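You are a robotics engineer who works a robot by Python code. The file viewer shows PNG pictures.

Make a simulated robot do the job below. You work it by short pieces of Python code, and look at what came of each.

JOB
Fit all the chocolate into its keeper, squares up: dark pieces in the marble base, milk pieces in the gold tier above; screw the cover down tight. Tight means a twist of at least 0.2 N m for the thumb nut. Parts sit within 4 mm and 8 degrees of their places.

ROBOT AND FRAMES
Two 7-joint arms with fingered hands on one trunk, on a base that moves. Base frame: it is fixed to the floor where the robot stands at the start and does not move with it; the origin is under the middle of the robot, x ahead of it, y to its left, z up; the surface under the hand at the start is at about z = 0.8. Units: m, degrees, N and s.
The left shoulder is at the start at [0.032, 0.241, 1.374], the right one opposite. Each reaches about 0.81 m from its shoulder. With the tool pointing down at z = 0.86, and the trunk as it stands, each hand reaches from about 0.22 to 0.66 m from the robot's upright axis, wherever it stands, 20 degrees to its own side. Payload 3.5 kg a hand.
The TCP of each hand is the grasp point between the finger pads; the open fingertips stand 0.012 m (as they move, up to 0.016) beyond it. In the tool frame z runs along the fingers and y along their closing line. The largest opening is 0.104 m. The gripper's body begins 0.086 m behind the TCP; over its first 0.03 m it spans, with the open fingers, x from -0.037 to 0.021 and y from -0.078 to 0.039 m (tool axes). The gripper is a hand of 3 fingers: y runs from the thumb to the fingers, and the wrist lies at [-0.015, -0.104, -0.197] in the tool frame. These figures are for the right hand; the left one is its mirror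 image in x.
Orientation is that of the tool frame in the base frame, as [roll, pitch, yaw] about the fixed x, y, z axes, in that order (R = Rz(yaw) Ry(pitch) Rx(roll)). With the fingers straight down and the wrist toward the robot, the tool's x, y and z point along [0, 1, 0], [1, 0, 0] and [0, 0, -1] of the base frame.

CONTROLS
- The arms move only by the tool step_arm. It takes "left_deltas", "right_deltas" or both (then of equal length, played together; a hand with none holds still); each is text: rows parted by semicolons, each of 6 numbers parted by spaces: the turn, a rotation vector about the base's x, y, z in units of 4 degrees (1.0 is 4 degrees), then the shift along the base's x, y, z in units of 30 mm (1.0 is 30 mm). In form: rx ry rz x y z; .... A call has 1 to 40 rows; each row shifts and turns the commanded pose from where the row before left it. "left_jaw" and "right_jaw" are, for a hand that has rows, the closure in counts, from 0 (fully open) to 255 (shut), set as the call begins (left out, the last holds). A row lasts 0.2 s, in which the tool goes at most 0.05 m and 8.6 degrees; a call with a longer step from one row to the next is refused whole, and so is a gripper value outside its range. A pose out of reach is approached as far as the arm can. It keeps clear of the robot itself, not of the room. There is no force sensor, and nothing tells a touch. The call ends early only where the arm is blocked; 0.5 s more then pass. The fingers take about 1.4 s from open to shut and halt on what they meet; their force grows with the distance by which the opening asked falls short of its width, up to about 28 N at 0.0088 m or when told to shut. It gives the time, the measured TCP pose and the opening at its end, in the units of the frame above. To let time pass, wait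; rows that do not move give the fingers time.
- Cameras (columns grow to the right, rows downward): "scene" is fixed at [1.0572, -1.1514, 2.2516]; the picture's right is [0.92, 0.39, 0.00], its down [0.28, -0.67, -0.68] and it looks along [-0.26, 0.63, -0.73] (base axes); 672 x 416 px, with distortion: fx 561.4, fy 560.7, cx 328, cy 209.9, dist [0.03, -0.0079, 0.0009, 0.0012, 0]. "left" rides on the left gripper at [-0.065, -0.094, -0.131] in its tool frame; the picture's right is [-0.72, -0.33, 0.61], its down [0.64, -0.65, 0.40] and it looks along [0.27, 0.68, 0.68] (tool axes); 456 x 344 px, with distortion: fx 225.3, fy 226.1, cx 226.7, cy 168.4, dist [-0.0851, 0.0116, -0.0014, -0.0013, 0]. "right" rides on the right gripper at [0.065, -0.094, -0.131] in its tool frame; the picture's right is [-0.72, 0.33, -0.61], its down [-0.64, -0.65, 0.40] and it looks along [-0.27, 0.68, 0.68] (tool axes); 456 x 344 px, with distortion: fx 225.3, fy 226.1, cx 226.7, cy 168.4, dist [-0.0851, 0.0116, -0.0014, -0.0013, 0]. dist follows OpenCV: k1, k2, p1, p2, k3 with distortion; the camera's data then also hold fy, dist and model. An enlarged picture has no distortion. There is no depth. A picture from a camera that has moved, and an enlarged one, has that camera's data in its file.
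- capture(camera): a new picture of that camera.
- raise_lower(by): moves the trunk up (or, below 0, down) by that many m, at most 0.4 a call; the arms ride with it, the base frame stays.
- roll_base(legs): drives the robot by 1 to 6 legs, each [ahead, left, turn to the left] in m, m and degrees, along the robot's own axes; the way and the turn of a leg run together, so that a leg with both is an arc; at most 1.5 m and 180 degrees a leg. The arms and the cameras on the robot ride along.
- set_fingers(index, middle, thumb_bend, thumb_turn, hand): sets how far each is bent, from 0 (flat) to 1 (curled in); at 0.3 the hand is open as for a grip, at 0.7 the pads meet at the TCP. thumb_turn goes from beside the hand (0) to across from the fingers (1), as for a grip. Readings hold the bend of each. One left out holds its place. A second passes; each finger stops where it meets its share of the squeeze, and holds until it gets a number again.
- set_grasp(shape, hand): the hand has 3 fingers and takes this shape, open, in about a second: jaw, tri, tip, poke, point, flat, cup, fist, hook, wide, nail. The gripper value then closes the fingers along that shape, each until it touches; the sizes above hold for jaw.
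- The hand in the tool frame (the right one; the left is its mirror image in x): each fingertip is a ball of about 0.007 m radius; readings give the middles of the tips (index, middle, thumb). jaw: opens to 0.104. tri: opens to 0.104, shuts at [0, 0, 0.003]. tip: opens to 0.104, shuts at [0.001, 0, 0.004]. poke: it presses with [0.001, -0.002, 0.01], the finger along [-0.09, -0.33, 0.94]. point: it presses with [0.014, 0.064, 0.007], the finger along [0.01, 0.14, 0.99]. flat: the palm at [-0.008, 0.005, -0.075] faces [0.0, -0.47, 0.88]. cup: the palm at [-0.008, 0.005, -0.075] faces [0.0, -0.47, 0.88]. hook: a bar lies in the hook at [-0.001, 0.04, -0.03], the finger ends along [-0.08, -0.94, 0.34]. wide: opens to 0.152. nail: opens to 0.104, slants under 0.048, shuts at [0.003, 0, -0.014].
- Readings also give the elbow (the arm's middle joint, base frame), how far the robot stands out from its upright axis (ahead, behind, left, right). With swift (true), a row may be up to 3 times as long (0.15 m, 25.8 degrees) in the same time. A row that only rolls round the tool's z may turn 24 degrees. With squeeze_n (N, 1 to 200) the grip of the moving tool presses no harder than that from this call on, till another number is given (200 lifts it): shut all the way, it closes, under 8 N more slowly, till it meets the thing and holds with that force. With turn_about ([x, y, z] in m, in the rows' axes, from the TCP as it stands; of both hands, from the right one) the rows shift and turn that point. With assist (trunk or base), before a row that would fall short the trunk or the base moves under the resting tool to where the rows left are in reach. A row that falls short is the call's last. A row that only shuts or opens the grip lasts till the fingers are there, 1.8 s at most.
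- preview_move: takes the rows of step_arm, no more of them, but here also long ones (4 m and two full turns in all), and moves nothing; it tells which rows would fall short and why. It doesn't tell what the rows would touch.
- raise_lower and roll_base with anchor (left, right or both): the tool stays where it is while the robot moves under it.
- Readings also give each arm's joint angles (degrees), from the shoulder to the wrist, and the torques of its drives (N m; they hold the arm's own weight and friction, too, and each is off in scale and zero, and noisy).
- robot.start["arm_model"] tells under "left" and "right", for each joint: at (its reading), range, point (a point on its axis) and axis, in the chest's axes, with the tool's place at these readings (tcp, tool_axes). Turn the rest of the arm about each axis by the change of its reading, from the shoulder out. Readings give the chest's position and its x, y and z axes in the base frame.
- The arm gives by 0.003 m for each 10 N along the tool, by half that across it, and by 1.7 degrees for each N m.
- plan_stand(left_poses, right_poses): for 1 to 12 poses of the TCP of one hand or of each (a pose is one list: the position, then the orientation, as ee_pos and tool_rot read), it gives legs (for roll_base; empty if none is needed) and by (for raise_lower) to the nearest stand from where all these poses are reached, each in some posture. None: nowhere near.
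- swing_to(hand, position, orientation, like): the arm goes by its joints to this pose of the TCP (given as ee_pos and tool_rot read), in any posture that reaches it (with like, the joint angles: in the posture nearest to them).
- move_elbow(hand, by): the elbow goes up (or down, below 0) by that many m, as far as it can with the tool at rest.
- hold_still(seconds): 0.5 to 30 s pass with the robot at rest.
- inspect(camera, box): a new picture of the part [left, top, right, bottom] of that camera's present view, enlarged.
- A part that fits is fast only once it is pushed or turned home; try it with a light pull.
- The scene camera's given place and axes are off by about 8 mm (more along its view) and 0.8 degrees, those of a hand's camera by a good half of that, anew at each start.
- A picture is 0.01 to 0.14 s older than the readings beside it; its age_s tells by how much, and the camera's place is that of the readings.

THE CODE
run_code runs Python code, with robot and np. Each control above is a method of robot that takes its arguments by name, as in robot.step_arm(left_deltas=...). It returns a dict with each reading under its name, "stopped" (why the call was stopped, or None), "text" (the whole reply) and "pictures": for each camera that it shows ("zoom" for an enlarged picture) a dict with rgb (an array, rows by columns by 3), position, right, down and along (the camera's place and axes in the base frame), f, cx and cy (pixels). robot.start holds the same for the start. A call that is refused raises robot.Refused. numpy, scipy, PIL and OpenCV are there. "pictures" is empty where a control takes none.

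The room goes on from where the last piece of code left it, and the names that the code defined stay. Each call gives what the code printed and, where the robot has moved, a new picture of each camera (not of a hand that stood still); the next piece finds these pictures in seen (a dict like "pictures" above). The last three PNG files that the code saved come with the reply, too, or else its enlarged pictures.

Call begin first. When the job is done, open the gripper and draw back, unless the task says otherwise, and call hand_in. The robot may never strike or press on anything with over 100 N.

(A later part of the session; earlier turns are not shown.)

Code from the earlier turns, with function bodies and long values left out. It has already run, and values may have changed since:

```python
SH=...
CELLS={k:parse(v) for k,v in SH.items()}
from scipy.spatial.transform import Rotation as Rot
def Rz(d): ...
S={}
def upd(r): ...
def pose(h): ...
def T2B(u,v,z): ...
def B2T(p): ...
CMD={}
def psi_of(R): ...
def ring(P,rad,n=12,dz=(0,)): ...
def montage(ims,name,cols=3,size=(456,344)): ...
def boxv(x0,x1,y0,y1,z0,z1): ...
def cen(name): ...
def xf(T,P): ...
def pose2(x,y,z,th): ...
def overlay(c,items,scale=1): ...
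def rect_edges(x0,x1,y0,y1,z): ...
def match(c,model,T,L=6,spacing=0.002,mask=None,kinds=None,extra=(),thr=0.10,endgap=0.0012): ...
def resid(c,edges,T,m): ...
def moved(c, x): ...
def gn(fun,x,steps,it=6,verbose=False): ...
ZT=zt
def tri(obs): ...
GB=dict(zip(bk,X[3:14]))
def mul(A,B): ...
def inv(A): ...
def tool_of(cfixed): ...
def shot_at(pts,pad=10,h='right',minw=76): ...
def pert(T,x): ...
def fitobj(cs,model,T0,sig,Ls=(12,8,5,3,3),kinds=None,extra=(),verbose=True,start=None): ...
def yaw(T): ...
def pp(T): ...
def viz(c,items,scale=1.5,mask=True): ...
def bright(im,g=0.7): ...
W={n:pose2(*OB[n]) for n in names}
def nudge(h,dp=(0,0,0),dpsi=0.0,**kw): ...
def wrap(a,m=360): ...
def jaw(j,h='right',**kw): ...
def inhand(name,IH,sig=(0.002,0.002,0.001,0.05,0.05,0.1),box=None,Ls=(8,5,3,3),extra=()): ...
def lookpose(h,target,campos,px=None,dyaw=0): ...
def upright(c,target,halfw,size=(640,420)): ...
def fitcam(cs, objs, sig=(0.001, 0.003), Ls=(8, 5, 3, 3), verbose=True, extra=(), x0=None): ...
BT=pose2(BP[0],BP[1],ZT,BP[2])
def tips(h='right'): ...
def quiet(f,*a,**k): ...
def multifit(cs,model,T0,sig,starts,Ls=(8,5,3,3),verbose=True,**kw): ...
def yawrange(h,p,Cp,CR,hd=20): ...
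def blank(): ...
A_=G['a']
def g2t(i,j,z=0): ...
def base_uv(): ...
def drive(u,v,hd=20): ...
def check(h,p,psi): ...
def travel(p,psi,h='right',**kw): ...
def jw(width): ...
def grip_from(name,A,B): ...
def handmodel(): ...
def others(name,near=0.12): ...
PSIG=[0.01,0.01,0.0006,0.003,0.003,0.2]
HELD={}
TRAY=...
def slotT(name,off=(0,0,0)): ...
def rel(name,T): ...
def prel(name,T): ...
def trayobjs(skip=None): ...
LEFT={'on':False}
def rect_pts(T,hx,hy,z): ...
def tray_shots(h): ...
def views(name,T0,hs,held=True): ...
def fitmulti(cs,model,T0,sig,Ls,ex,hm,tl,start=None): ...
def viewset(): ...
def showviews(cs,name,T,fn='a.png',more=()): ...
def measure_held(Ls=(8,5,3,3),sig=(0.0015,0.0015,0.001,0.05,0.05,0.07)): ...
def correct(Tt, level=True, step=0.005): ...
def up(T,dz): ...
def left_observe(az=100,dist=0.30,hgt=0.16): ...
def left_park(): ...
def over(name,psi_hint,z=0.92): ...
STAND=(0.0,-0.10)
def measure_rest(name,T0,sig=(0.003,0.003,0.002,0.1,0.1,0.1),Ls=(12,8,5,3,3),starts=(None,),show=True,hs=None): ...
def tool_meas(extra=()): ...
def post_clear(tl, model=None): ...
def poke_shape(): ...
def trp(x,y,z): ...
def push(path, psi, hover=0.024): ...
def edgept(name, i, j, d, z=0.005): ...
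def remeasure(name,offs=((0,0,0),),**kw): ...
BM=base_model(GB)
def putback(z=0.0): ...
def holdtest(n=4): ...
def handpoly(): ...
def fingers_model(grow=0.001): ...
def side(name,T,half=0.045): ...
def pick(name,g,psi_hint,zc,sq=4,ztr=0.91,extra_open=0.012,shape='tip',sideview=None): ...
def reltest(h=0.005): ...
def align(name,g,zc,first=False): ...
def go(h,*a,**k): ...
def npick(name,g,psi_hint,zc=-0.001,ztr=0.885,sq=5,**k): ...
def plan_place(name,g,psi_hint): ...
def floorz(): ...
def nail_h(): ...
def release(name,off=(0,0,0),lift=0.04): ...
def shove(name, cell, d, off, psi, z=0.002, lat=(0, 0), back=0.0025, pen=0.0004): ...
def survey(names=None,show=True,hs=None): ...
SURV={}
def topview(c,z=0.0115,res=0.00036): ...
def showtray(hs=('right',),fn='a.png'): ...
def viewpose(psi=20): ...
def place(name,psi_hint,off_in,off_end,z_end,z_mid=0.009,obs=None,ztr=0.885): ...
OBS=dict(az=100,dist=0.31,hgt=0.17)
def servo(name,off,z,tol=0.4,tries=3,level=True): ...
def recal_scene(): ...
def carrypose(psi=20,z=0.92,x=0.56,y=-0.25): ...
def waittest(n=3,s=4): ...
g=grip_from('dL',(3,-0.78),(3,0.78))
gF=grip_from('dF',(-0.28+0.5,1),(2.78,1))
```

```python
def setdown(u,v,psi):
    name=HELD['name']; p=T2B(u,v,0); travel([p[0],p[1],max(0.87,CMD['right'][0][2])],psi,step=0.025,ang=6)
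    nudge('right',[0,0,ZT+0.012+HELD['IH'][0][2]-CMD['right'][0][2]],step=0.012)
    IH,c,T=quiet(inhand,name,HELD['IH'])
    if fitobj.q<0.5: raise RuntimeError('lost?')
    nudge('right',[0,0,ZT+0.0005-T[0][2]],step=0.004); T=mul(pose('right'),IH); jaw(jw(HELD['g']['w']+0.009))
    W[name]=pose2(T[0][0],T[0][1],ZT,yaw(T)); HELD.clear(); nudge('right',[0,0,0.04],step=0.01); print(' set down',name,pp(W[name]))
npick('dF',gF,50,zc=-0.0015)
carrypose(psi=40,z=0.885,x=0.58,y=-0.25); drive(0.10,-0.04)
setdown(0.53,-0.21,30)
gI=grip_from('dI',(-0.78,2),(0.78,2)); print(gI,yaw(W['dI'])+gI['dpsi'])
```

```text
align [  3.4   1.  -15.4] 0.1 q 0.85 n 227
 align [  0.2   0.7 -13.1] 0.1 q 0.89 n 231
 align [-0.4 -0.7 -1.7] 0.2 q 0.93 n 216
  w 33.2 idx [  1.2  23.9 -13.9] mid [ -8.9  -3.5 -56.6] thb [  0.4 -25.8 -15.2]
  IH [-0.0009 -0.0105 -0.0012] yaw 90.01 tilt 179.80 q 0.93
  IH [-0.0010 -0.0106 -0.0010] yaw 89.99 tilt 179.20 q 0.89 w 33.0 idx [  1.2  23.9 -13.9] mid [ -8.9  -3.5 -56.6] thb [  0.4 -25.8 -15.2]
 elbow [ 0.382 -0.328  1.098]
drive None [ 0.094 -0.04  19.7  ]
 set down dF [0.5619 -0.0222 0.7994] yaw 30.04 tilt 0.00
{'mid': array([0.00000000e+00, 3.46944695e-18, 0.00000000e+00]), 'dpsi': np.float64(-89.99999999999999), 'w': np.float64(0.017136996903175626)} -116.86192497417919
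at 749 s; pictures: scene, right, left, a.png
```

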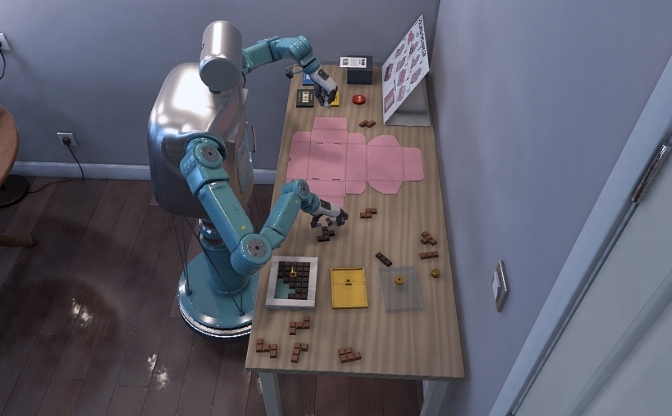

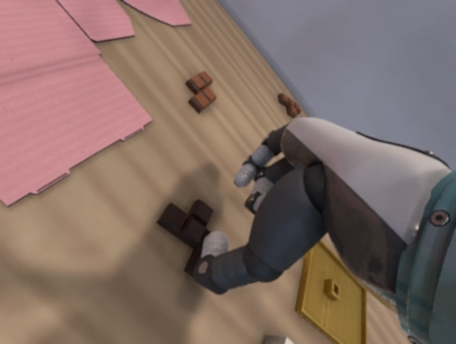

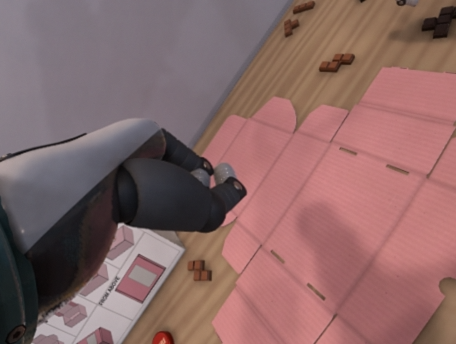

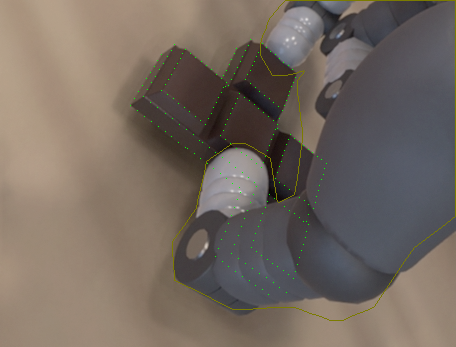

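```python
W['dI']=pose2(W['dI'][0][0],W['dI'][0][1],ZT,yaw(W['dI'])+180)
nudge('right',[0,0,0.04],step=0.02)
npick('dI',gI,63,zc=-0.0012)
carrypose(psi=30,z=0.885,x=0.58,y=-0.25); drive(*STAND)
setdown(0.42,-0.24,25)
nudge('right',[0,0,0.06],step=0.02)
shove('dW',(0,4),(0,-1),(0.0005,0.0012,0),90,lat=(0.0,0))
viewpose(); survey(['dW','dX','dZ'],show=False); blank()
```

```text
align [  3.7  -0.  -18. ] -0.1 q 0.87 n 131
 align [ -0.8   0.9 -10.3] -0.1 q 0.86 n 152
 align [-0.3 -0.3 -1.7] 0.1 q 0.90 n 153
  w 13.4 idx [  3.1  13.3 -13.7] mid [ -9.1  -1.9 -57.5] thb [  2.8 -16.2 -15.2]
  IH [0.0021 -0.0009 -0.0002] yaw 0.74 tilt 179.63 q 0.93
  IH [0.0021 -0.0010 -0.0002] yaw 0.69 tilt 177.53 q 0.89 w 13.3 idx [  3.1  13.3 -13.7] mid [ -9.1  -1.9 -57.5] thb [  2.9 -15.5 -14.4]
 elbow [ 0.364 -0.504  1.101]
drive None [-2.00e-03 -9.80e-02  1.97e+01]
 set down dI [0.4752 -0.0811 0.7994] yaw 115.51 tilt 0.00
 push end ball [-39.1   3.    2. ] aim [-38.8   5.    2. ] post 17.4
  dW du 0.52 dv 0.87 dz 0.20 | ru 0.8 rv 0.4 yaw -0.80 r:346/0.75 s:163/0.93
  dX du 0.60 dv 0.96 dz 0.08 | ru 0.0 rv 0.1 yaw 0.69 r:342/0.85 s:216/0.90
  dZ du 0.46 dv 0.49 dz 0.09 | ru 0.1 rv 0.4 yaw -0.01 r:278/0.88 s:105/0.45
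at 786 s; pictures: scene, right, left
```

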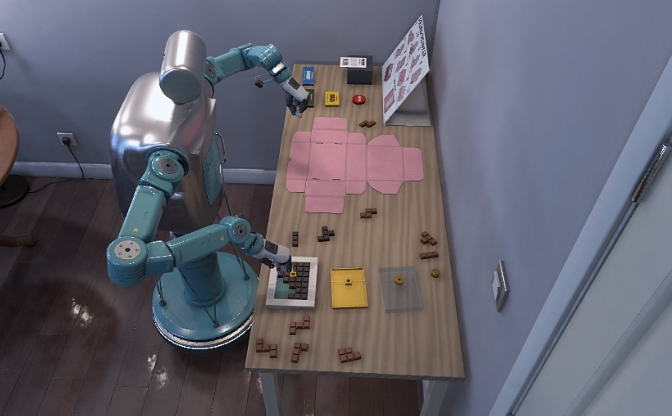

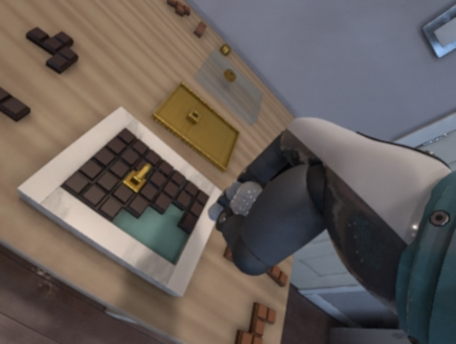

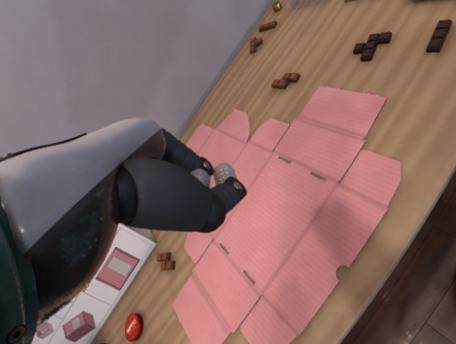

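```python
from scipy.optimize import minimize
GI=0.00033
def outline(name):
    cs=set(CELLS[name]); c0=cen(name); pts=[]; h=A_/2-GI
    for (i,j) in cs:
        for sx in (-1,1):
            for sy in (-1,1): pts.append([(i-c0[0])*A_+sx*h,(j-c0[1])*A_+sy*h])
    return np.array(pts),(np.array(list(cs))-c0)*A_
OUT={n:outline(n) for n in SH}
def T2(T):
    t=mul(inv(TRAY['T']),T); a=np.radians(yaw(t)); return t[0][:2],np.array([[np.cos(a),-np.sin(a)],[np.sin(a),np.cos(a)]])
def gaps(name,T):
    p,R=T2(T); P=OUT[name][0]@R.T+p; C=OUT[name][1]@R.T+p; out=[TRAY['wi']-np.abs(P[:,0]),TRAY['li']-np.abs(P[:,1])]
    obs=[(np.array([[0,0.0198]]),np.eye(2),TRAY['pb'])]
    for n in TRAY['placed']:
        if n!=name: q,Q=T2(W[n]); obs.append((OUT[n][1]@Q.T+q,Q,A_/2-GI))
    h=A_/2-GI
    for Cn,Q,hn in obs:
        for c in Cn:
            for c2 in C:
                d=c2-c
                if np.abs(d).max()>0.025: continue
                dq=d@Q; k=np.argmax(np.abs(dq))
                if np.abs(dq).min()>0.01: continue
                n_=Q[:,k]*np.sign(dq[k]); t_=Q[:,1-k]
                cor=np.array([[sx*h,sy*h] for sx in(-1,1) for sy in(-1,1)])@R.T+d
                out.append(cor@n_-hn)
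    return np.concatenate(out)
def best_off(name,cap=0.001):
    def f(x):
        g=np.minimum(gaps(name,slotT(name,(x[0]/1000,x[1]/1000,x[2]))),0.003)*1000
        return np.log(np.exp(-g/0.2).sum()+8*np.exp(-cap*1000/0.2))*0.2+0.01*(x[0]**2+x[1]**2+x[2]**2)
    r=minimize(f,[0,0,0],method='Nelder-Mead',options=dict(initial_simplex=np.vstack([np.zeros(3),np.eye(3)*0.4]),xatol=0.02,fatol=1e-3)); o=(r.x[0]/1000,r.x[1]/1000,r.x[2])
    cl=gaps(name,slotT(name,o)).min(); print(' best',r.x.round(2),'clear %.2f'%(cl*1000)); return o,cl
def servo2(name,off,z,need,tries=6):
    for i in range(tries):
        Tt=up(slotT(name,off),z); T=HELD['T']; e=Tt[0]-T[0]
        if np.linalg.norm(e[:2])<0.0012: Tt=(Tt[0]-0.4*np.r_[e[:2],0],Tt[1])
        r=rel(name,T); correct(Tt,level=np.hypot(r[3],r[4])>0.8,step=0.002); T=quiet(measure_held,Ls=(5,3,3)); r=rel(name,T); cl=gaps(name,T).min()
        print('   ',prel(name,T),'clear %.2f q %.2f'%(cl*1000,fitmulti.q))
        if cl>=need and r[2]-z*1000<0.9 and np.hypot(r[3],r[4])<2: return True
    return False
def contact_z(supports):
    f=np.array(S['right_fingertips']); ih=HELD['IH'][0][2]
    return max(supports[0]-(ih-f[2][2]-0.0083),supports[1]-(ih-f[0][2]-0.0083),0.0)
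def place2(name,psi_hint,supports,obs=None,ztr=0.885,off=None):
    o,cl=best_off(name); off=off or o
    tl,psi=plan_place(name,HELD['g'],psi_hint); zc=contact_z(supports); pc=min(post_clear(up(tl,zc+d)) for d in (0,0.01,0.02,0.03))
    print(' post clearance %.1f contact z %.1f'%(pc*1000,zc*1000))
    if pc<0.0005: raise RuntimeError('post')
    over(name,psi_hint,z=ztr)
    if obs is not None and not LEFT['on']: left_observe(**obs)
    nudge('right',[0,0,floorz()+0.04+HELD['IH'][0][2]-CMD['right'][0][2]],step=0.01)
    quiet(measure_held); correct(up(slotT(name,off),0.016)); measure_held()
    zc=contact_z(supports); need=min(0.45*cl,0.0003)
    if zc<0.0055:
        servo2(name,off,0.009,need,4); ok=servo2(name,off,zc+0.0005,-0.0002,3)
    else:
        servo2(name,off,max(zc+0.002,0.0095),need,2); ok=servo2(name,off,zc+0.0003,need,7)
    if not ok: showviews(HELD['cs'],name,HELD['T']); raise RuntimeError('not settled')
    return release(name,off)
TOP=0.0115
npick('dF',gF,30,zc=-0.001)
T=place2('dF',20,(0.0065-0.003,TOP),obs=OBS)
```

```text
align [  2.3  -1.5 -15.3] 0.4 q 0.93 n 232
 align [ -0.1  -0.2 -13.2] -0.1 q 0.91 n 222
 align [ 0.4  0.1 -1.7] 0.1 q 0.87 n 220
  w 33.5 idx [  1.6  23.5 -12.8] mid [ -9.7  -2.2 -57.1] thb [  1.6 -25.9 -14.6]
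  IH [-0.0017 -0.0106 -0.0002] yaw 89.69 tilt 179.73 q 0.91
  IH [-0.0019 -0.0107 -0.0002] yaw 89.57 tilt 178.81 q 0.92 w 32.8 idx [  2.   23.1 -12.5] mid [ -9.7  -2.2 -57.1] thb [  1.6 -25.9 -14.6]
 best [0.25 0.42 0.03] clear 0.82
 post clearance 46.2 contact z 7.5
 held du -0.02 dv 0.85 dz 16.57 | ru -0.3 rv -0.4 yaw 0.18  tcp-floor 16.7 r(1420 0.85):184/0.86 s:146/0.93 l(1852 0.60):281/0.60
    du 0.82 dv -0.12 dz 9.50 | ru -0.7 rv -0.7 yaw 0.05 clear 0.36 q 0.68
    du 0.33 dv 0.55 dz 7.15 | ru 0.0 rv 0.2 yaw -0.07 clear 0.72 q 0.79
 rest dF du 0.45 dv 0.65 dz -0.01 | ru 0.0 rv -0.2 yaw 1.25 r(1717 0.88):242/0.92 s:210/0.84 l(2160 0.82):298/0.77
at 813 s; pictures: scene, right, left, a.png
```

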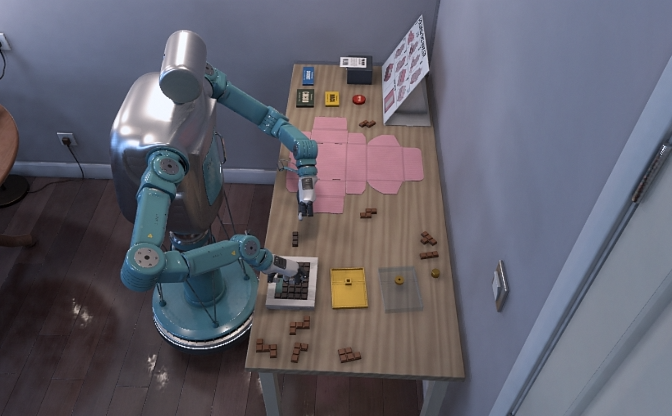

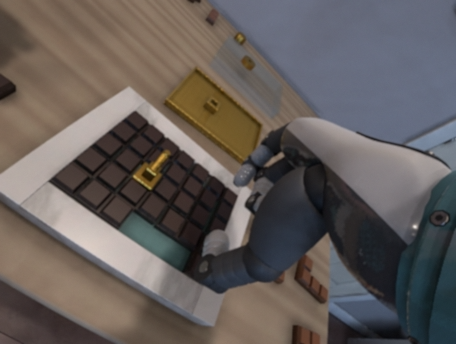

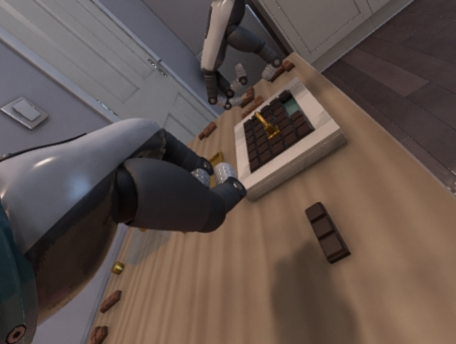

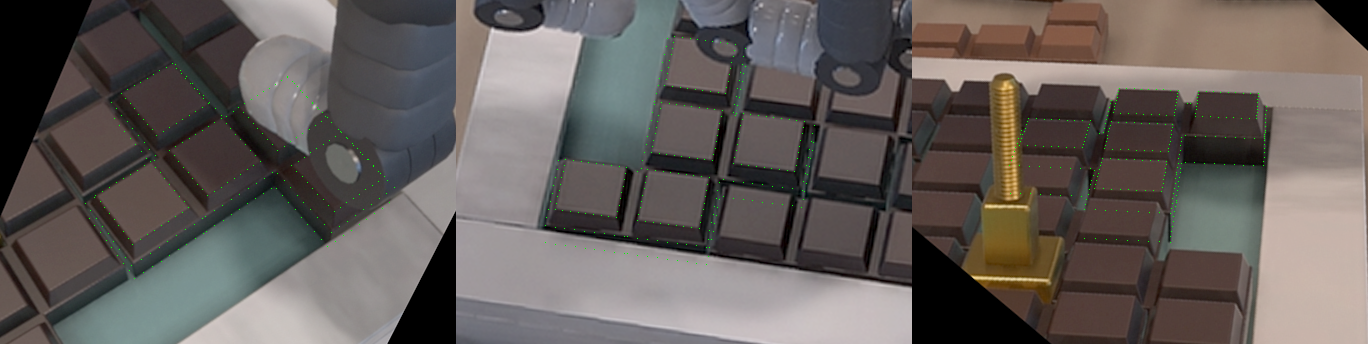

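```python
_fitcam=fitcam
def fitcam(cs,objs,sig=(0.001,0.003),Ls=(8,5,3,3),**k):
    if cs[0]['cam']=='left' and Ls==(6,4,3): Ls=(11,7,4,3); sig=(0.002,0.004)
    return _fitcam(cs,objs,sig=sig,Ls=Ls,**k)
shove('dF',(0,1),(-1,1),(0.0014,-0.0008,0),100)
viewpose(); survey(['dW','dF'],show=False); left_park()
npick('dI',gI,25,zc=-0.001)
T=place2('dI',20,(0.0065,TOP),obs=OBS)
```

```text
push end ball [-35.5 -43.7   2.5] aim [-34.7 -44.5   2. ] post 31.5
  dW du 0.53 dv 0.71 dz -0.21 | ru -0.5 rv 0.3 yaw -1.02 r:332/0.76 s:154/0.88 l:245/0.84
  dF du 1.54 dv -0.14 dz -0.21 | ru -0.2 rv -0.4 yaw 0.26 r:340/0.77 s:181/0.95 l:256/0.80
 align [  3.3  -1.5 -16.6] -0.7 q 0.81 n 135
 align [  0.7   0.3 -13.1] -0.2 q 0.76 n 157
 align [ 0.3  0.1 -0.8] 0.5 q 0.81 n 156
  w 13.7 idx [  3.3  13.8 -12.1] mid [ -9.5  -2.4 -55.1] thb [  2.7 -15.5 -15.3]
  IH [0.0029 -0.0009 -0.0010] yaw 0.67 tilt 179.96 q 0.77
  IH [0.0028 -0.0013 -0.0010] yaw 0.25 tilt 178.88 q 0.87 w 13.6 idx [  3.3  13.8 -12.1] mid [ -9.5  -2.4 -55.1] thb [  2.7 -15.5 -15.3]
 best [0.27 0.32 0.36] clear 0.52
 post clearance 23.0 contact z 8.7
 held du 0.25 dv 0.07 dz 15.02 | ru 0.1 rv 0.6 yaw 0.55  tcp-floor 15.0 r(1259 0.86):119/0.72 s:79/0.77 l(1983 0.84):195/0.69
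    du 0.16 dv 0.88 dz 10.05 | ru -0.3 rv 0.4 yaw 0.76 clear 0.39 q 0.78
    du 0.11 dv -0.19 dz 7.53 | ru -0.7 rv 0.3 yaw 0.11 clear 0.63 q 0.72
 rest dI du 0.35 dv -0.58 dz 0.03 | ru -0.2 rv 0.9 yaw 1.31 r(1630 0.88):123/0.84 s:134/0.81 l(2380 0.86):218/0.66
at 857 s; pictures: scene, right, a.png
```

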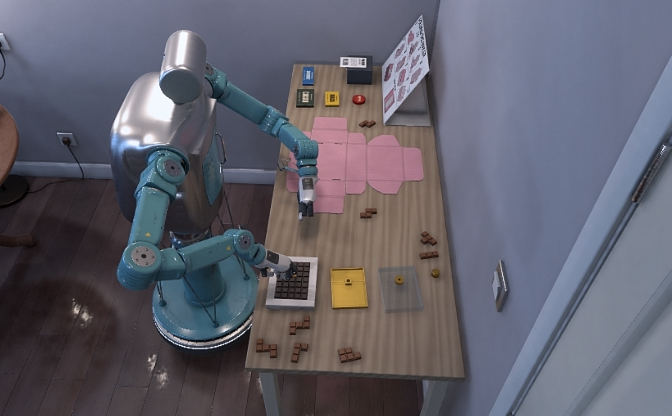

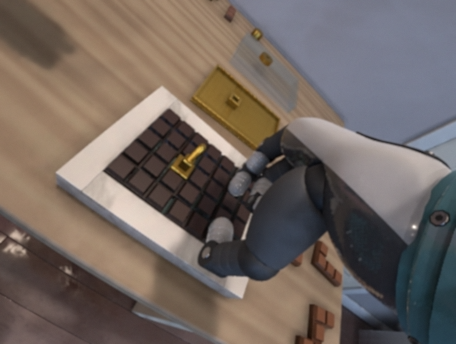

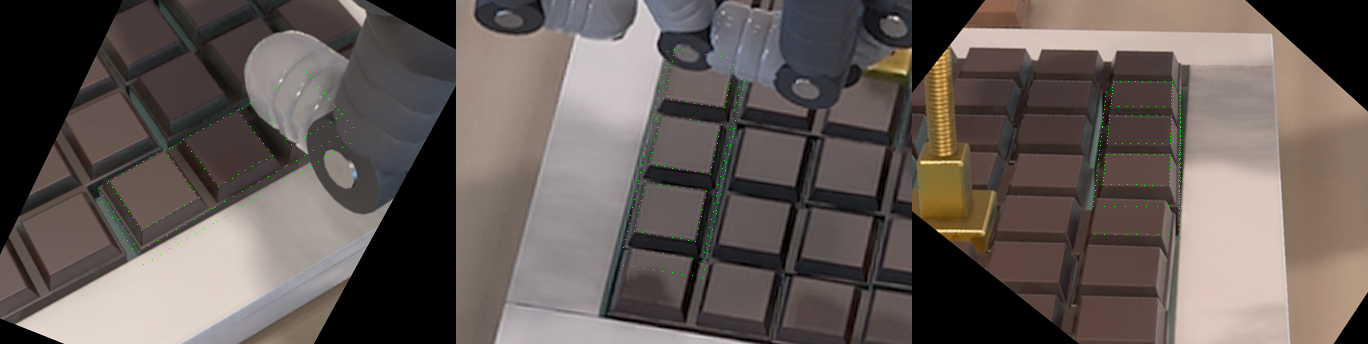

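```python
viewpose(); survey(show=False); showtray(('right','scene'),'b.png')
TV=[]
tc=T2B(0.607,-0.415,0.805)
left_park()
for (u,v,z,psi) in ((0.585,-0.455,0.90,20),(0.56,-0.42,0.89,-20),(0.60,-0.48,0.89,60)):
    travel(T2B(u,v,z),psi)
    TV.append([shot_at(ring(tc,0.085),0),shot_at(ring(tc+T2B(0,0.02,0.005),0.02),0)])
montage([bright(v[0]['rgb']) for v in TV]+[bright(v[1]['rgb']) for v in TV],'a.png')
```

```text
dS du 0.72 dv 1.10 dz -0.17 | ru -0.3 rv 0.2 yaw -0.13 r:224/0.90 s:148/0.93 l:195/0.83
  dJ du 0.65 dv 0.50 dz -0.10 | ru -0.4 rv 0.2 yaw -0.04 r:265/0.90 s:108/0.96 l:208/0.79
  dZ du 0.46 dv 0.49 dz -0.09 | ru -0.5 rv 0.2 yaw -0.15 r:278/0.86 s:46/0.78 l:224/0.79
  dW du 0.50 dv 0.68 dz -0.21 | ru -0.6 rv 0.4 yaw -1.03 r:320/0.73 s:151/0.91 l:247/0.87
  dX du 0.64 dv 0.93 dz -0.09 | ru -0.3 rv 0.2 yaw 0.64 r:317/0.85 s:201/0.87 l:201/0.76
  dL du 0.72 dv -0.52 dz -0.18 | ru -0.1 rv -0.0 yaw 0.16 r:262/0.83 s:144/0.97 l:173/0.84
  dF du 1.45 dv -0.19 dz -0.10 | ru -0.3 rv 0.0 yaw 0.18 r:348/0.74 s:181/0.96 l:260/0.77
  dI du -0.15 dv -0.86 dz -0.18 | ru -0.7 rv 3.6 yaw 1.21 r:207/0.90 s:108/0.92 l:219/0.54
at 869 s; pictures: scene, right, left, b.png, a.png
```

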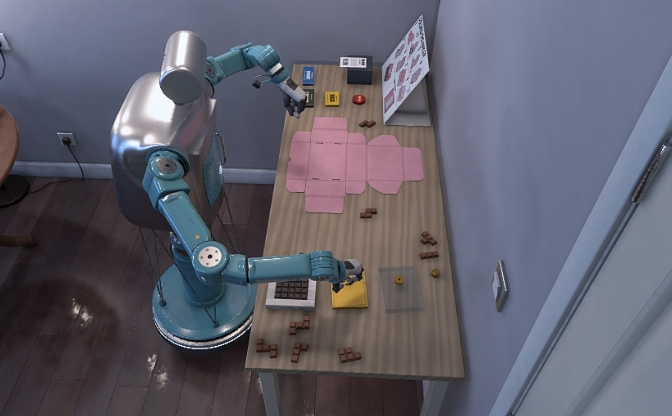

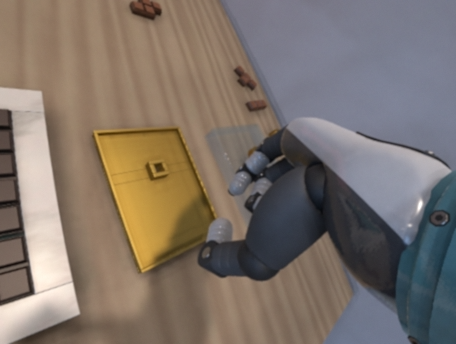

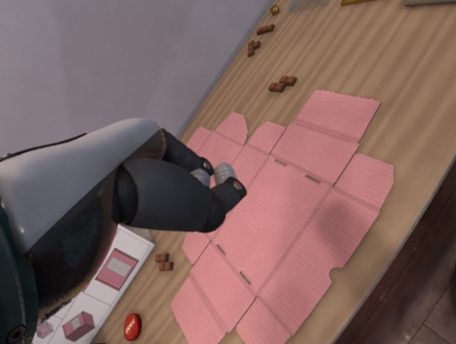

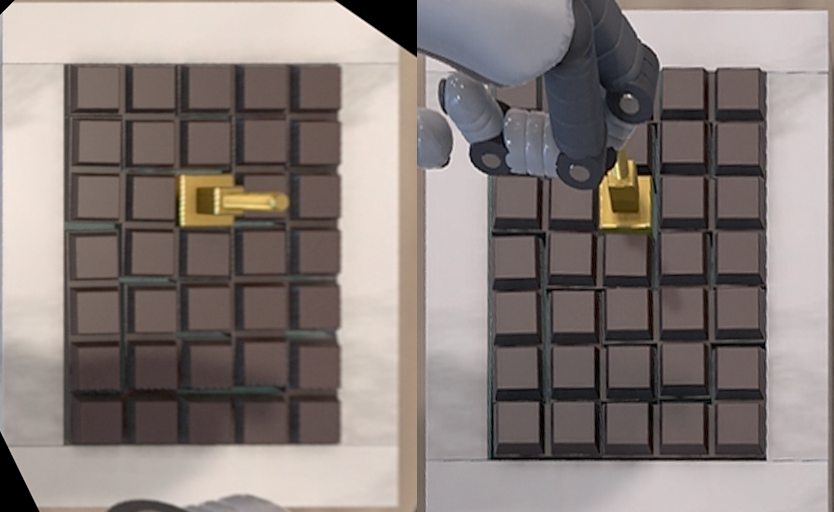

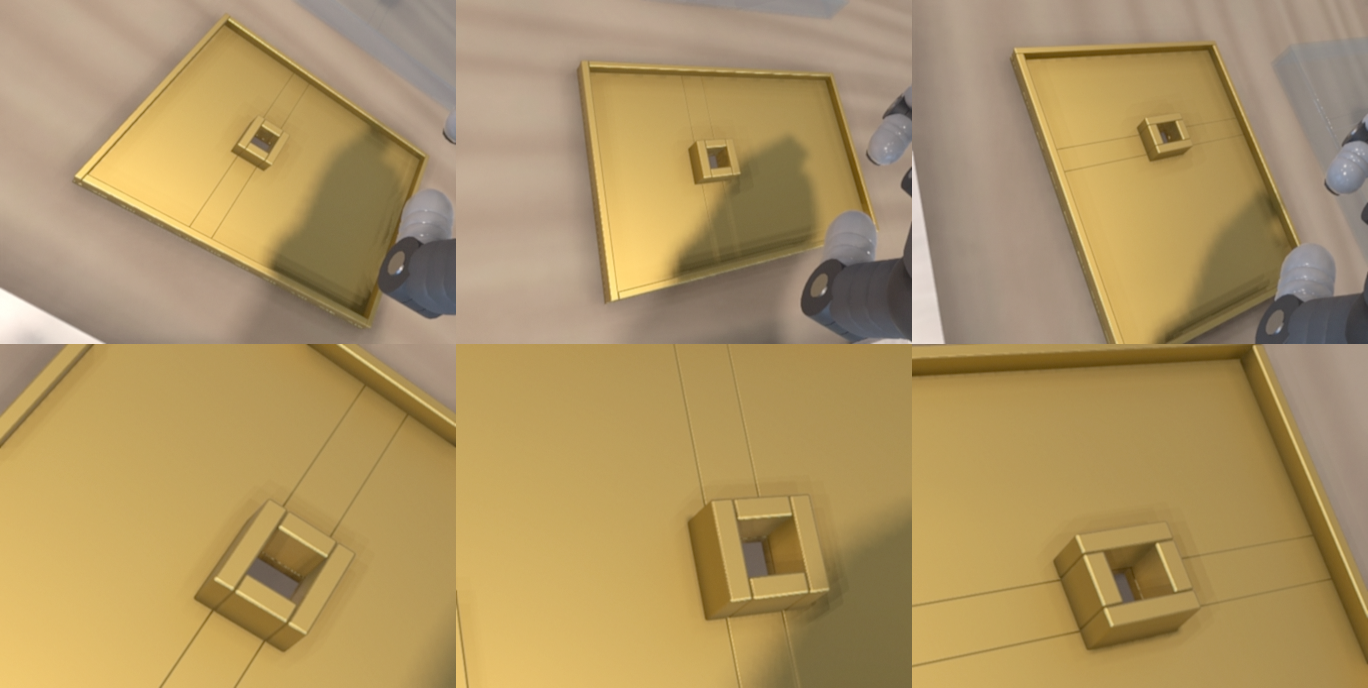

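```python
def t3(k,d):
    P,e=tri([(TV[i][k],np.array(p,float)-[456*i,344*k]) for i,p in d.items()]); print(B2T(P).round(4),e); return P
a1=t3(0,{0:(227,15),1:(585,61),2:(1215,42)}); a2=t3(0,{0:(76,178),1:(611,299),2:(1016,48)}); a3=t3(0,{0:(427,156),1:(834,75)})
b=[t3(1,d) for d in ({0:(271,500),1:(712,500),2:(1168,522)},{0:(354,552),1:(808,495),2:(1198,600)},{0:(304,632),1:(828,598),2:(1102,618)},{0:(214,579),1:(729,603),2:(1076,536)})]
def tier_model(B,polys=True):
    wo,lo,wi,li,H,F,pb,pH,ph=[B[k] for k in('wo','lo','wi','li','H','F','pb','pH','ph')]; py=0.01996
    P=[boxv(-wo,wo,-lo,lo,0,F),boxv(-wo,-wi,-lo,lo,0,H),boxv(wi,wo,-lo,lo,0,H),boxv(-wo,wo,li,lo,0,H),boxv(-wo,wo,-lo,-li,0,H),boxv(-pb,pb,py-pb,py+pb,F,pH)] if polys else []
    E=rect_edges(-wo,wo,-lo,lo,H)+rect_edges(-wi,wi,-li,li,H)+rect_edges(-wi,wi,-li,li,F)+rect_edges(-wo,wo,-lo,lo,0)+rect_edges(-pb,pb,py-pb,py+pb,pH)+rect_edges(-pb,pb,py-pb,py+pb,F)+rect_edges(-ph,ph,py-ph,py+ph,pH)
    return dict(polys=P,edges=np.array(E),kind=np.repeat(np.arange(7),4))
GT=dict(wo=0.0525,lo=0.0725,wi=0.0503,li=0.0702,H=a1[2]-ZT,F=0.002,pb=0.0094,pH=np.mean(b,0)[2]-ZT,ph=0.0054); GT['H']=np.mean([a1[2],a2[2],a3[2]])-ZT
d=a1-a3; th=np.degrees(np.arctan2(d[1],d[0]))-90; ce=np.mean(b,0)-Rz(th)@[0,0.01996,0]
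tk=list(GT); X=np.r_[ce[0],ce[1],th,[GT[k] for k in tk],np.zeros(18)]; X0=X.copy()
for L in (6,4,3,3):
    T=pose2(X[0],X[1],ZT,X[2]); mod=tier_model(dict(zip(tk,X[3:12]))); q=X[12:].reshape(-1,6)
    MM=[(i,c,match(moved(c,q[i]),mod,T,L=L,mask=c['mask'],spacing=0.0015)) for i in range(3) for c in TV[i]]; MM=[m for m in MM if m[2] is not None]
    def fun(x):
        ed=tier_model(dict(zip(tk,x[3:12])),False)['edges']; T=pose2(x[0],x[1],ZT,x[2]); q=x[12:].reshape(-1,6)
        r=np.concatenate([resid(moved(c,q[i]),ed,T,m)*m['w'] for i,c,m in MM])
        return np.r_[r,(x[3:12]-X0[3:12])/0.0005,(q[:,:3]/0.0007).ravel()*3,(q[:,3:]/0.001).ravel()*3],len(r)
    gn.c=0.8; X=gn(fun,X,np.r_[1e-5,1e-5,1e-2,[1e-5]*9,([1e-5]*3+[1e-4]*3)*3],it=3); r,nd=fun(X)
    print(L,nd,np.median(np.abs(r[:nd])).round(2),X[:3].round(4),dict(zip(tk,(X[3:12]*1000).round(2).tolist())))
GT=dict(zip(tk,X[3:12])); TM=tier_model(GT); TT=pose2(X[0],X[1],ZT,X[2]); q=X[12:].reshape(-1,6)
montage([overlay(moved(TV[i][k],q[i]),[(TM,TT,(0,0,255))],1.5) for i,k in ((0,0),(2,1))],'a.png',2,(684,520))
```

```text
[ 0.6495 -0.349   0.8098] [np.float64(2.0), np.float64(1.2), np.float64(1.7)]
[ 0.545  -0.3571  0.8087] [np.float64(3.3), np.float64(2.6), np.float64(3.2)]
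[ 0.6597 -0.4906  0.8126] [np.float64(0.8), np.float64(0.8)]
[ 0.6106 -0.3953  0.8142] [np.float64(6.9), np.float64(2.9), np.float64(4.3)]
[ 0.6111 -0.4128  0.816 ] [np.float64(8.0), np.float64(3.1), np.float64(6.2)]
[ 0.5916 -0.4141  0.8162] [np.float64(12.1), np.float64(3.7), np.float64(8.6)]
[ 0.5918 -0.3967  0.8136] [np.float64(7.7), np.float64(2.7), np.float64(5.1)]
6 1593 0.4 [ 0.7123 -0.1932 24.9008] {'wo': 53.08, 'lo': 72.83, 'wi': 50.6, 'li': 70.64, 'H': 9.21, 'F': 3.3, 'pb': 9.36, 'pH': 14.91, 'ph': 5.51}
4 1618 0.32 [ 0.7123 -0.1932 24.9567] {'wo': 53.09, 'lo': 72.97, 'wi': 50.57, 'li': 70.61, 'H': 9.5, 'F': 3.49, 'pb': 9.36, 'pH': 14.99, 'ph': 5.51}
3 1624 0.3 [ 0.7123 -0.1933 24.9609] {'wo': 53.08, 'lo': 73.08, 'wi': 50.55, 'li': 70.57, 'H': 9.54, 'F': 3.45, 'pb': 9.36, 'pH': 14.94, 'ph': 5.51}
3 1624 0.31 [ 0.7123 -0.1933 24.9643] {'wo': 53.1, 'lo': 73.1, 'wi': 50.55, 'li': 70.57, 'H': 9.53, 'F': 3.4, 'pb': 9.37, 'pH': 14.9, 'ph': 5.51}
at 869 s; pictures: a.png
```

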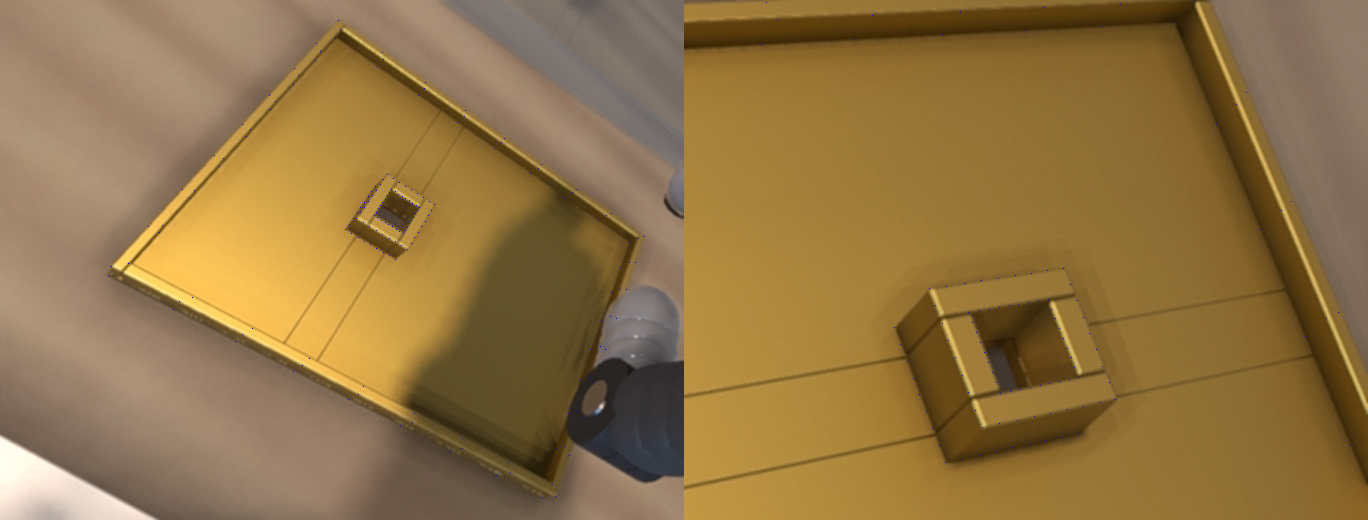

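```python
DARK=list(TRAY['placed'])
hubL=np.array([0,0.01996,0.0])
def tier_shots(T,h='right'):
    if h=='scene': return [shot_at(rect_pts(T,.056,.076,0.005),2,'scene',112)]
    cs=[shot_at(rect_pts((xf(T,np.array([0,cy,0])),T[1]),.054,.04,0.005),2,h) for cy in (0.035,-0.035)]+[shot_at(ring(xf(T,hubL+[0,0,0.01]),0.02),2,h)]
    return [c for c in cs if c is not None]
def fit_tier(T0,sig,Ls=(7,5,3,3)):
    cs=tier_shots(T0); T=fitobj(cs,TM,T0,sig,Ls=Ls,kinds=(0,1,3,4,6),verbose=False); print('  tier',pp(T),'q %.2f n %d'%(fitobj.q,fitobj.n)); return T,tool_of(cs[0]),cs
carrypose(psi=60,z=0.92,x=0.55); drive(0.07,-0.20)
upd(robot.set_grasp(shape='tip',hand='right'))
hp=xf(TT,hubL); psi=yaw(TT)+90
travel([hp[0],hp[1],0.90],psi,jaw=jw(0.032),squeeze_n=200); travel([hp[0],hp[1],0.845],psi)
ZG=GT['F']+0.0122
for zc in (ZG+0.013,ZG+0.002,ZG):
    T,tl,cs=fit_tier(TT,PSIG); e=xf(T,hubL)+[0,0,zc]-xf(tl,np.array([0,-0.0007,0])); ea=wrap(yaw(T)+90-psi_of(tl[1])); print((e*1000).round(1),round(ea,2)); nudge('right',e,ea,step=0.006)
jaw(255,squeeze_n=12); upd(robot.hold_still(seconds=1.5)); print(tips())
T,tl,cs=fit_tier(TT,PSIG); IHT=mul(inv(tl),T); print(pp(IHT),S['right_joint torques'])
nudge('right',[0,0,0.008],step=0.002); print(tips(),S['right_joint torques'])
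cs=tier_shots(T); tl=tool_of(cs[0])
piv=lambda a: np.r_[(Rot.from_rotvec(T[1][:,0]*a).as_matrix()-np.eye(3))@(T[0]-xf(T,hubL+[0,0,0.011])),T[1][:,0]*a]
T2_=multifit(cs,TM,mul(tl,IHT),(0.003,0.003,0.004,0.15,0.15,0.05),[piv(a) for a in (0,0.03,0.06,0.09)]+[np.r_[0,0,-0.008,0,0,0]],kinds=(0,1,3,4,6)); print(pp(T2_))
montage([bright(viz(c,[(TM,T2_,(0,0,255))],1)) for c in cs],'a.png')
```

```text
elbow [ 0.242 -0.584  1.11 ]
drive None [ 0.073 -0.2   19.9  ]
  tier [0.7132 -0.1934 0.7994] yaw 25.01 tilt 0.04 q 0.76 n 476
[ -1.6   0.8 -17.8] -0.28
  tier [0.7121 -0.1944 0.7993] yaw 24.96 tilt 0.02 q 0.77 n 486
[  0.1  -1.  -11. ] -0.2
  tier [0.7126 -0.1942 0.7991] yaw 25.04 tilt 0.00 q 0.78 n 491
[ 1.1 -0.6 -2. ] 0.35
w 14.5 idx [-0.3 14.   4.1] mid [ -7.4  -2.8 -58.6] thb [  0.6 -14.7   2.8]
  tier [0.7138 -0.1940 0.7984] yaw 24.92 tilt 0.03 q 0.68 n 351
[0.0002 -0.0201 0.0163] yaw -179.88 tilt 179.88 [8.39, 1.54, 5.54, 1.56, 0.34, 0.09, -0.06]
w 14.4 idx [-0.3 14.   4.1] mid [ -7.4  -2.8 -58.6] thb [  0.6 -14.7   2.8] [9.79, 2.39, 7.49, 1.7, 0.54, 0.07, -0.01]
 fit n 355 inl 0.75 d [  1.35   2.58 -11.37] [ 5.17 -2.27  0.64] sd [0.1  0.14 0.34]
[0.7128 -0.1911 0.7942] yaw 25.51 tilt 5.44
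at 883 s; pictures: scene, right, left, a.png
```

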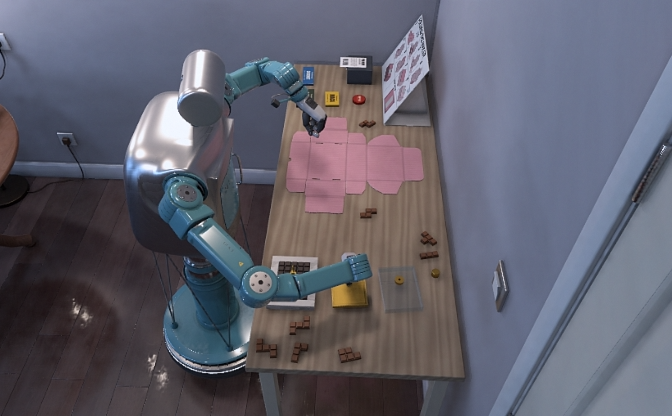

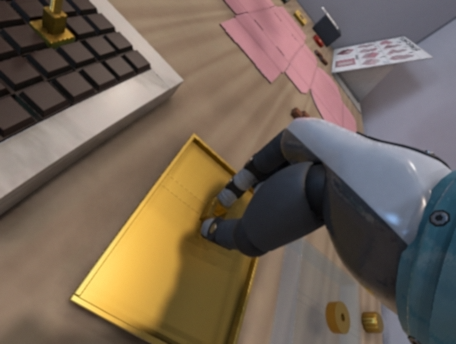

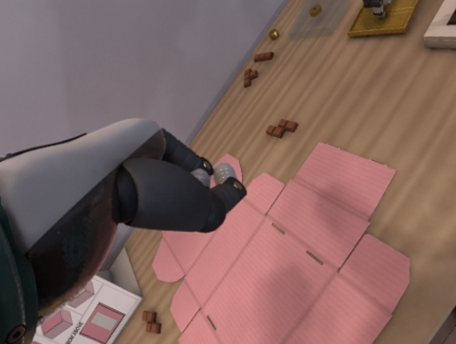

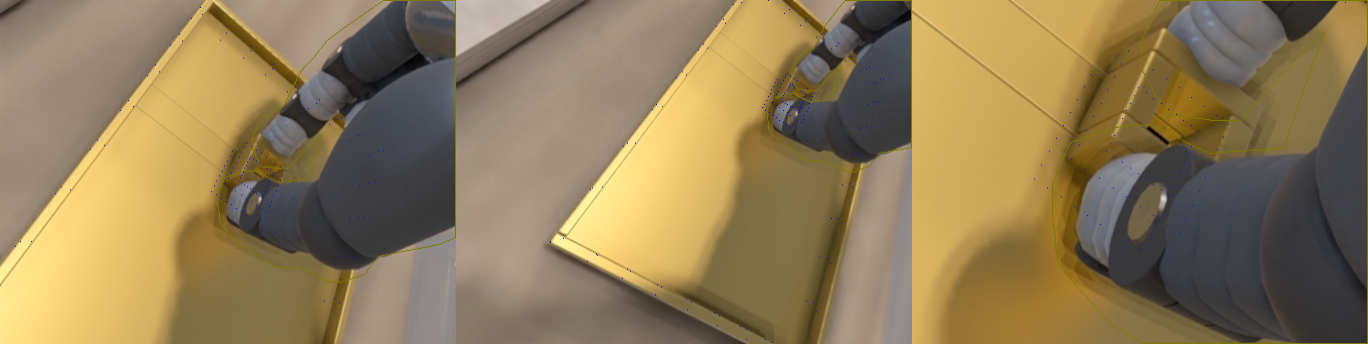

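```python
tp=TT[0]+[0,0,0.01]; cp=tp+T2B(-0.13,0.30,0.075)
p,R=lookpose('left',tp,cp,px=(275,115)); print(B2T(p)); go('left',p+[0,0,0.05],R,quiet=True); go('left',p,R,quiet=True)
c=shot_at(rect_pts(TT,.06,.08,0.01),4,'left'); cs_=shot_at(rect_pts(TT,.056,.076,0.005),2,'scene',112)
montage([bright(overlay(upright(c,tp,0.1,(684,420)),[(TM,TT,(0,0,255))])),bright(overlay(upright(cs_,tp,0.12,(684,420)),[(TM,TT,(0,0,255))]))],'a.png',2,(684,420))
```

```text
[ 0.59392747 -0.2295045   0.81606684]
at 887 s; pictures: scene, left, a.png
```

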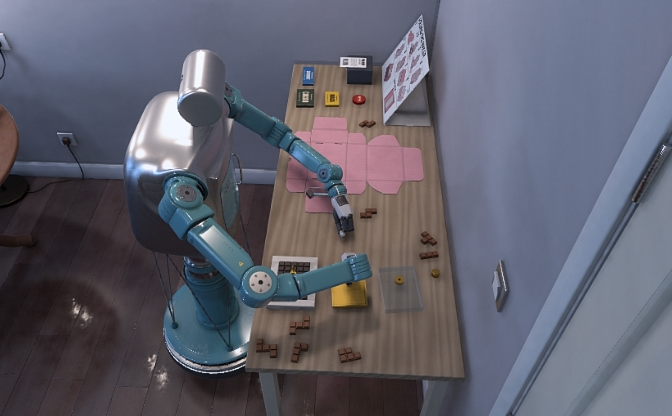

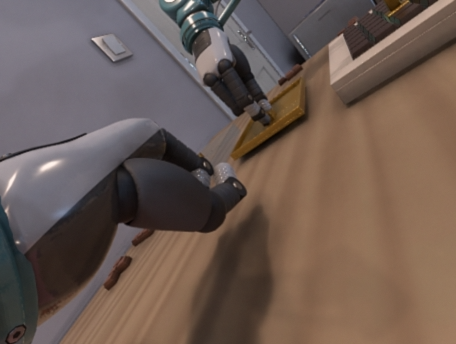

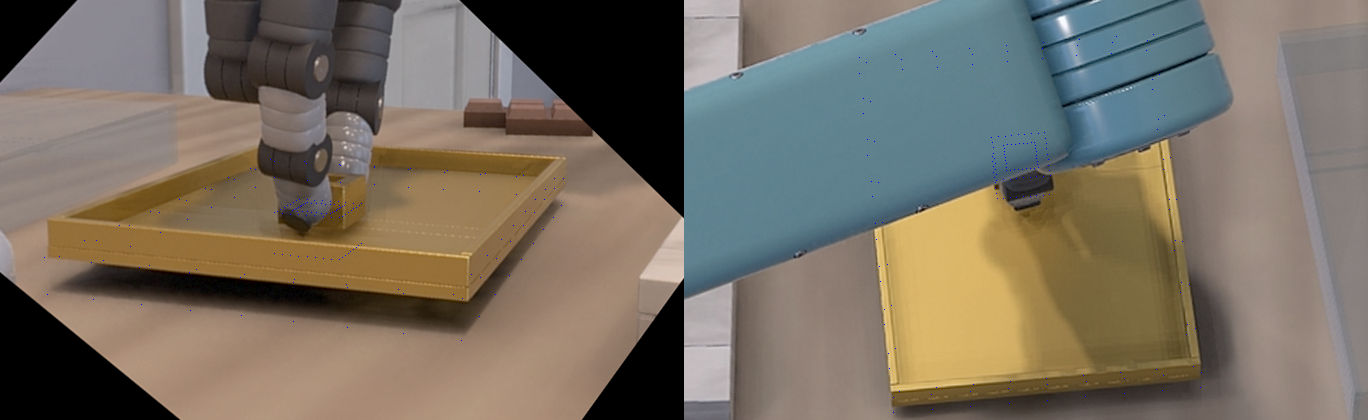

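```python
_match=match
def fit_tier3(T0,sig=(0.003,0.003,0.003,0.06,0.06,0.04),Ls=(14,10,7,5,3,3),reg=False,hs=('right','scene','left')):
    hm=handmodel(); tl=pose('right'); cs=[]; ex=[(BM,BT)] if reg else []
    for h in hs:
        sh=tier_shots(T0,h)
        if reg and h!='scene':
            tr=tray_shots(h); x=fitcam(tr+sh[-1:],trayobjs(),sig=(0.001,0.002),extra=[(TM,T0)]+([(hm,tl)] if h!='right' else []),verbose=False,Ls=(6,4,3)); sh=[moved(c,x) for c in sh]
            for c in sh: c['info']='%s(%d %.2f)'%(h[0],fitcam.n,fitcam.q)
        if h=='right': tl=tool_of(sh[0])
        cs+=sh
    x=np.zeros(6); sig=np.array(sig)
    for L in Ls:
        T=pert(T0,x); MM=[(c,match(c,TM,T,L=L,mask=c.get('mask'),kinds=(0,3,4) if L>6 else (0,1,3,4,6),spacing=0.002,extra=ex+([(hm,tl)] if c['cam']!='right' else []))) for c in cs]
        MM=[m for m in MM if m[1] is not None and len(m[1]['idx'])]
        def fun(x):
            T=pert(T0,x); r=np.concatenate([resid(c,TM['edges'],T,m)*m['w'] for c,m in MM]); return np.r_[r,2*x/sig],len(r)
        gn.c=max(0.8,L/4); x=gn(fun,x,np.array([1e-5]*3+[1e-4]*3),it=2)
    T=pert(T0,x); rr=[resid(c,TM['edges'],T,m) for c,m in MM]
    fit_tier3.info=' '.join('%s:%d/%.2f'%(c.get('info',c['cam'][0]),m['tot'],(np.abs(r)<1.5).sum()/m['tot']) for (c,m),r in zip(MM,rr))
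    return T,tl,cs
def trel(T):
    t=mul(inv(BT),T); hp=xf(t,hubL)-[0,GB['py'],0]; return np.r_[hp*1000,Rot.from_matrix(t[1]).as_rotvec(degrees=True)]
Tg=mul(pose('right'),IHT); Tg=pert(Tg,piv(0.05))
T,tl,cs=fit_tier3(Tg); print(pp(T),trel(T).round(2),fit_tier3.info); IHT=mul(inv(tl),T)
nudge('right',[0,0,0.010],step=0.003)
for i in range(2):
    T,tl,cs=fit_tier3(mul(pose('right'),IHT)); print(pp(T),trel(T).round(2),fit_tier3.info,tips()); IHT=mul(inv(tl),T); print(pp(IHT))
    upd(robot.hold_still(seconds=5))
montage([bright(overlay(c,[(TM,T,(0,0,255))])) for c in (cs[2],cs[4],cs[-1])],'a.png')
```

```text
[0.7115 -0.1936 0.8075] yaw 25.12 tilt 1.02 [171.66  -5.03   8.48   0.97  -0.32   5.06] r:121/0.55 r:192/0.54 r:13/0.46 s:145/0.59 l:248/0.90 l:221/0.95 l:202/0.90
[0.7124 -0.1949 0.8166] yaw 25.02 tilt 0.75 [ 1.7205e+02 -6.5300e+00  1.7500e+01  7.4000e-01  1.4000e-01  4.9600e+00] r:122/0.57 r:197/0.67 r:14/0.64 s:147/0.97 l:249/0.85 l:223/0.89 l:199/0.82 w 16.0 idx [-0.6 14.4  3. ] mid [ -8.5  -1.8 -58.8] thb [  0.6 -14.7   2.8]
[0.0005 -0.0216 0.0161] yaw -179.94 tilt 179.37
[0.7119 -0.1941 0.8165] yaw 25.08 tilt 0.94 [ 1.7191e+02 -5.6300e+00  1.7470e+01  9.3000e-01 -6.0000e-02  5.0100e+00] r:123/0.81 r:201/0.56 r:14/0.86 s:144/1.00 l:247/0.93 l:224/0.93 l:200/0.81 w 16.0 idx [-0.6 14.4  3. ] mid [ -8.5  -1.8 -58.8] thb [  0.6 -14.7   2.8]
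[0.0005 -0.0208 0.0160] yaw -179.97 tilt 179.17
at 898 s; pictures: scene, right, a.png
```

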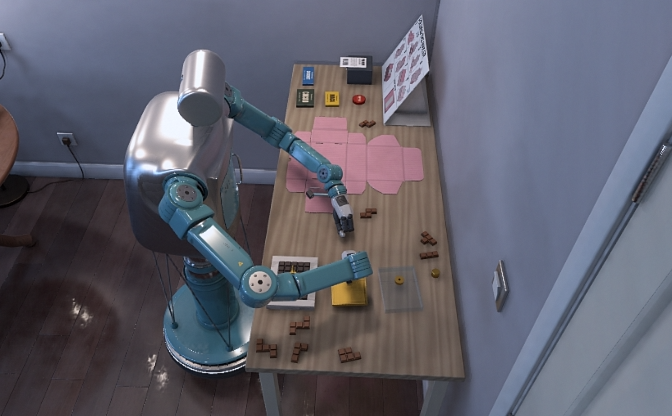

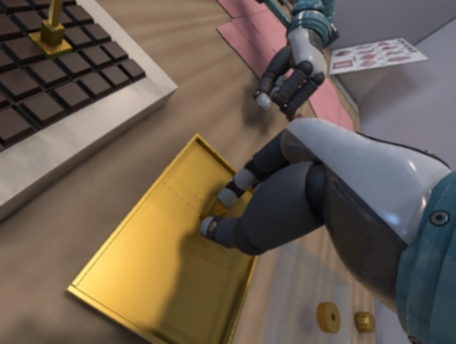

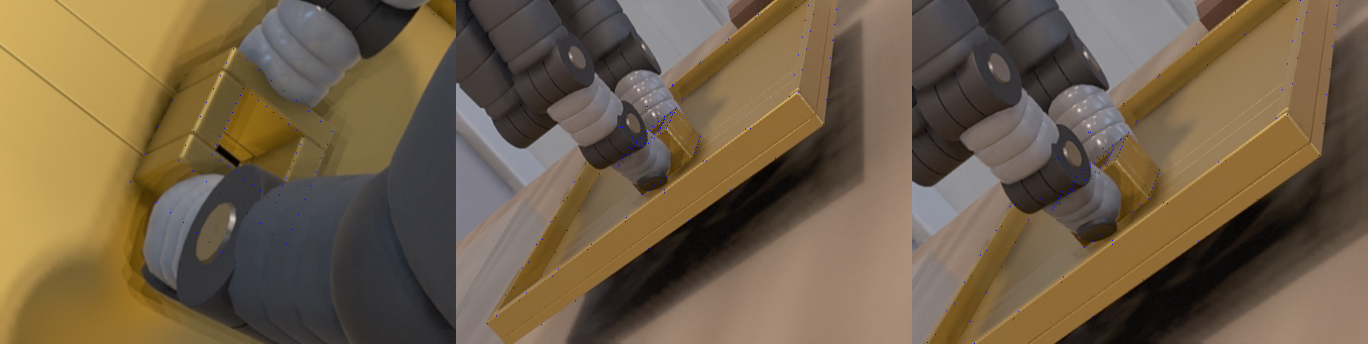

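```python
np.set_printoptions(suppress=True,linewidth=160)
left_observe(az=103,dist=0.31,hgt=0.11)
nudge('right',[0,0,0.885+IHT[0][2]-CMD['right'][0][2]],step=0.01)
def tier_target(z): return mul(BT,(np.array([0,GB['py']-hubL[1],z]),np.eye(3)))
tl=mul(tier_target(0.085),inv(IHT)); travel(tl[0]+(CMD['right'][0]-pose('right')[0]),psi_of(tl[1]),step=0.012)
def tier_meas(Ls=(9,6,4,3)):
    global IHT
    T,tl,cs=fit_tier3(mul(pose('right'),IHT),sig=(0.002,0.002,0.002,0.03,0.03,0.03),Ls=Ls,reg=True); IHT=mul(inv(tl),T); HELD.update(T=T,tl=tl,cs=cs)
    print(trel(T).round(2),'IHz %.1f'%(IHT[0][2]*1000),fit_tier3.info); return trel(T)
tier_meas(); correct(tier_target(0.074)); tier_meas(); print(S['right_elbow'])
def tier_show():
    T=HELD['T']; hp=xf(T,hubL); c=shot_at(ring(hp,0.045,dz=(-0.03,0.02)),0,'left')
    montage([bright(upright(c,hp,0.05,(600,420))['rgb']),bright(upright(shot_at(ring(hp+[0,0,0.015],0.025),0),hp+[0,0,0.015],0.03,(600,420))['rgb'])],'a.png',2,(600,420))
tier_show()
```

```text
ELBOW LOW left [0.292 0.176 0.943]
[ 1.2   1.84 83.07  1.27  0.18  0.35] IHz 16.5 r(109 0.98):122/0.39 r(109 0.98):201/0.76 r(109 0.98):14/0.14 s:179/0.65 l(2245 0.83):280/0.72 l(2245 0.83):242/0.80 l(2245 0.83):196/0.73
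[-0.11  1.31 73.59  0.14  0.48 -0.33] IHz 16.0 r(109 0.84):122/0.66 r(109 0.84):197/0.83 r(109 0.84):15/0.67 s:183/0.78 l(2380 0.83):262/0.66 l(2380 0.83):238/0.76 l(2380 0.83):181/0.64
[0.4888, -0.5849, 1.1054]
at 906 s; pictures: scene, right, left, a.png
```

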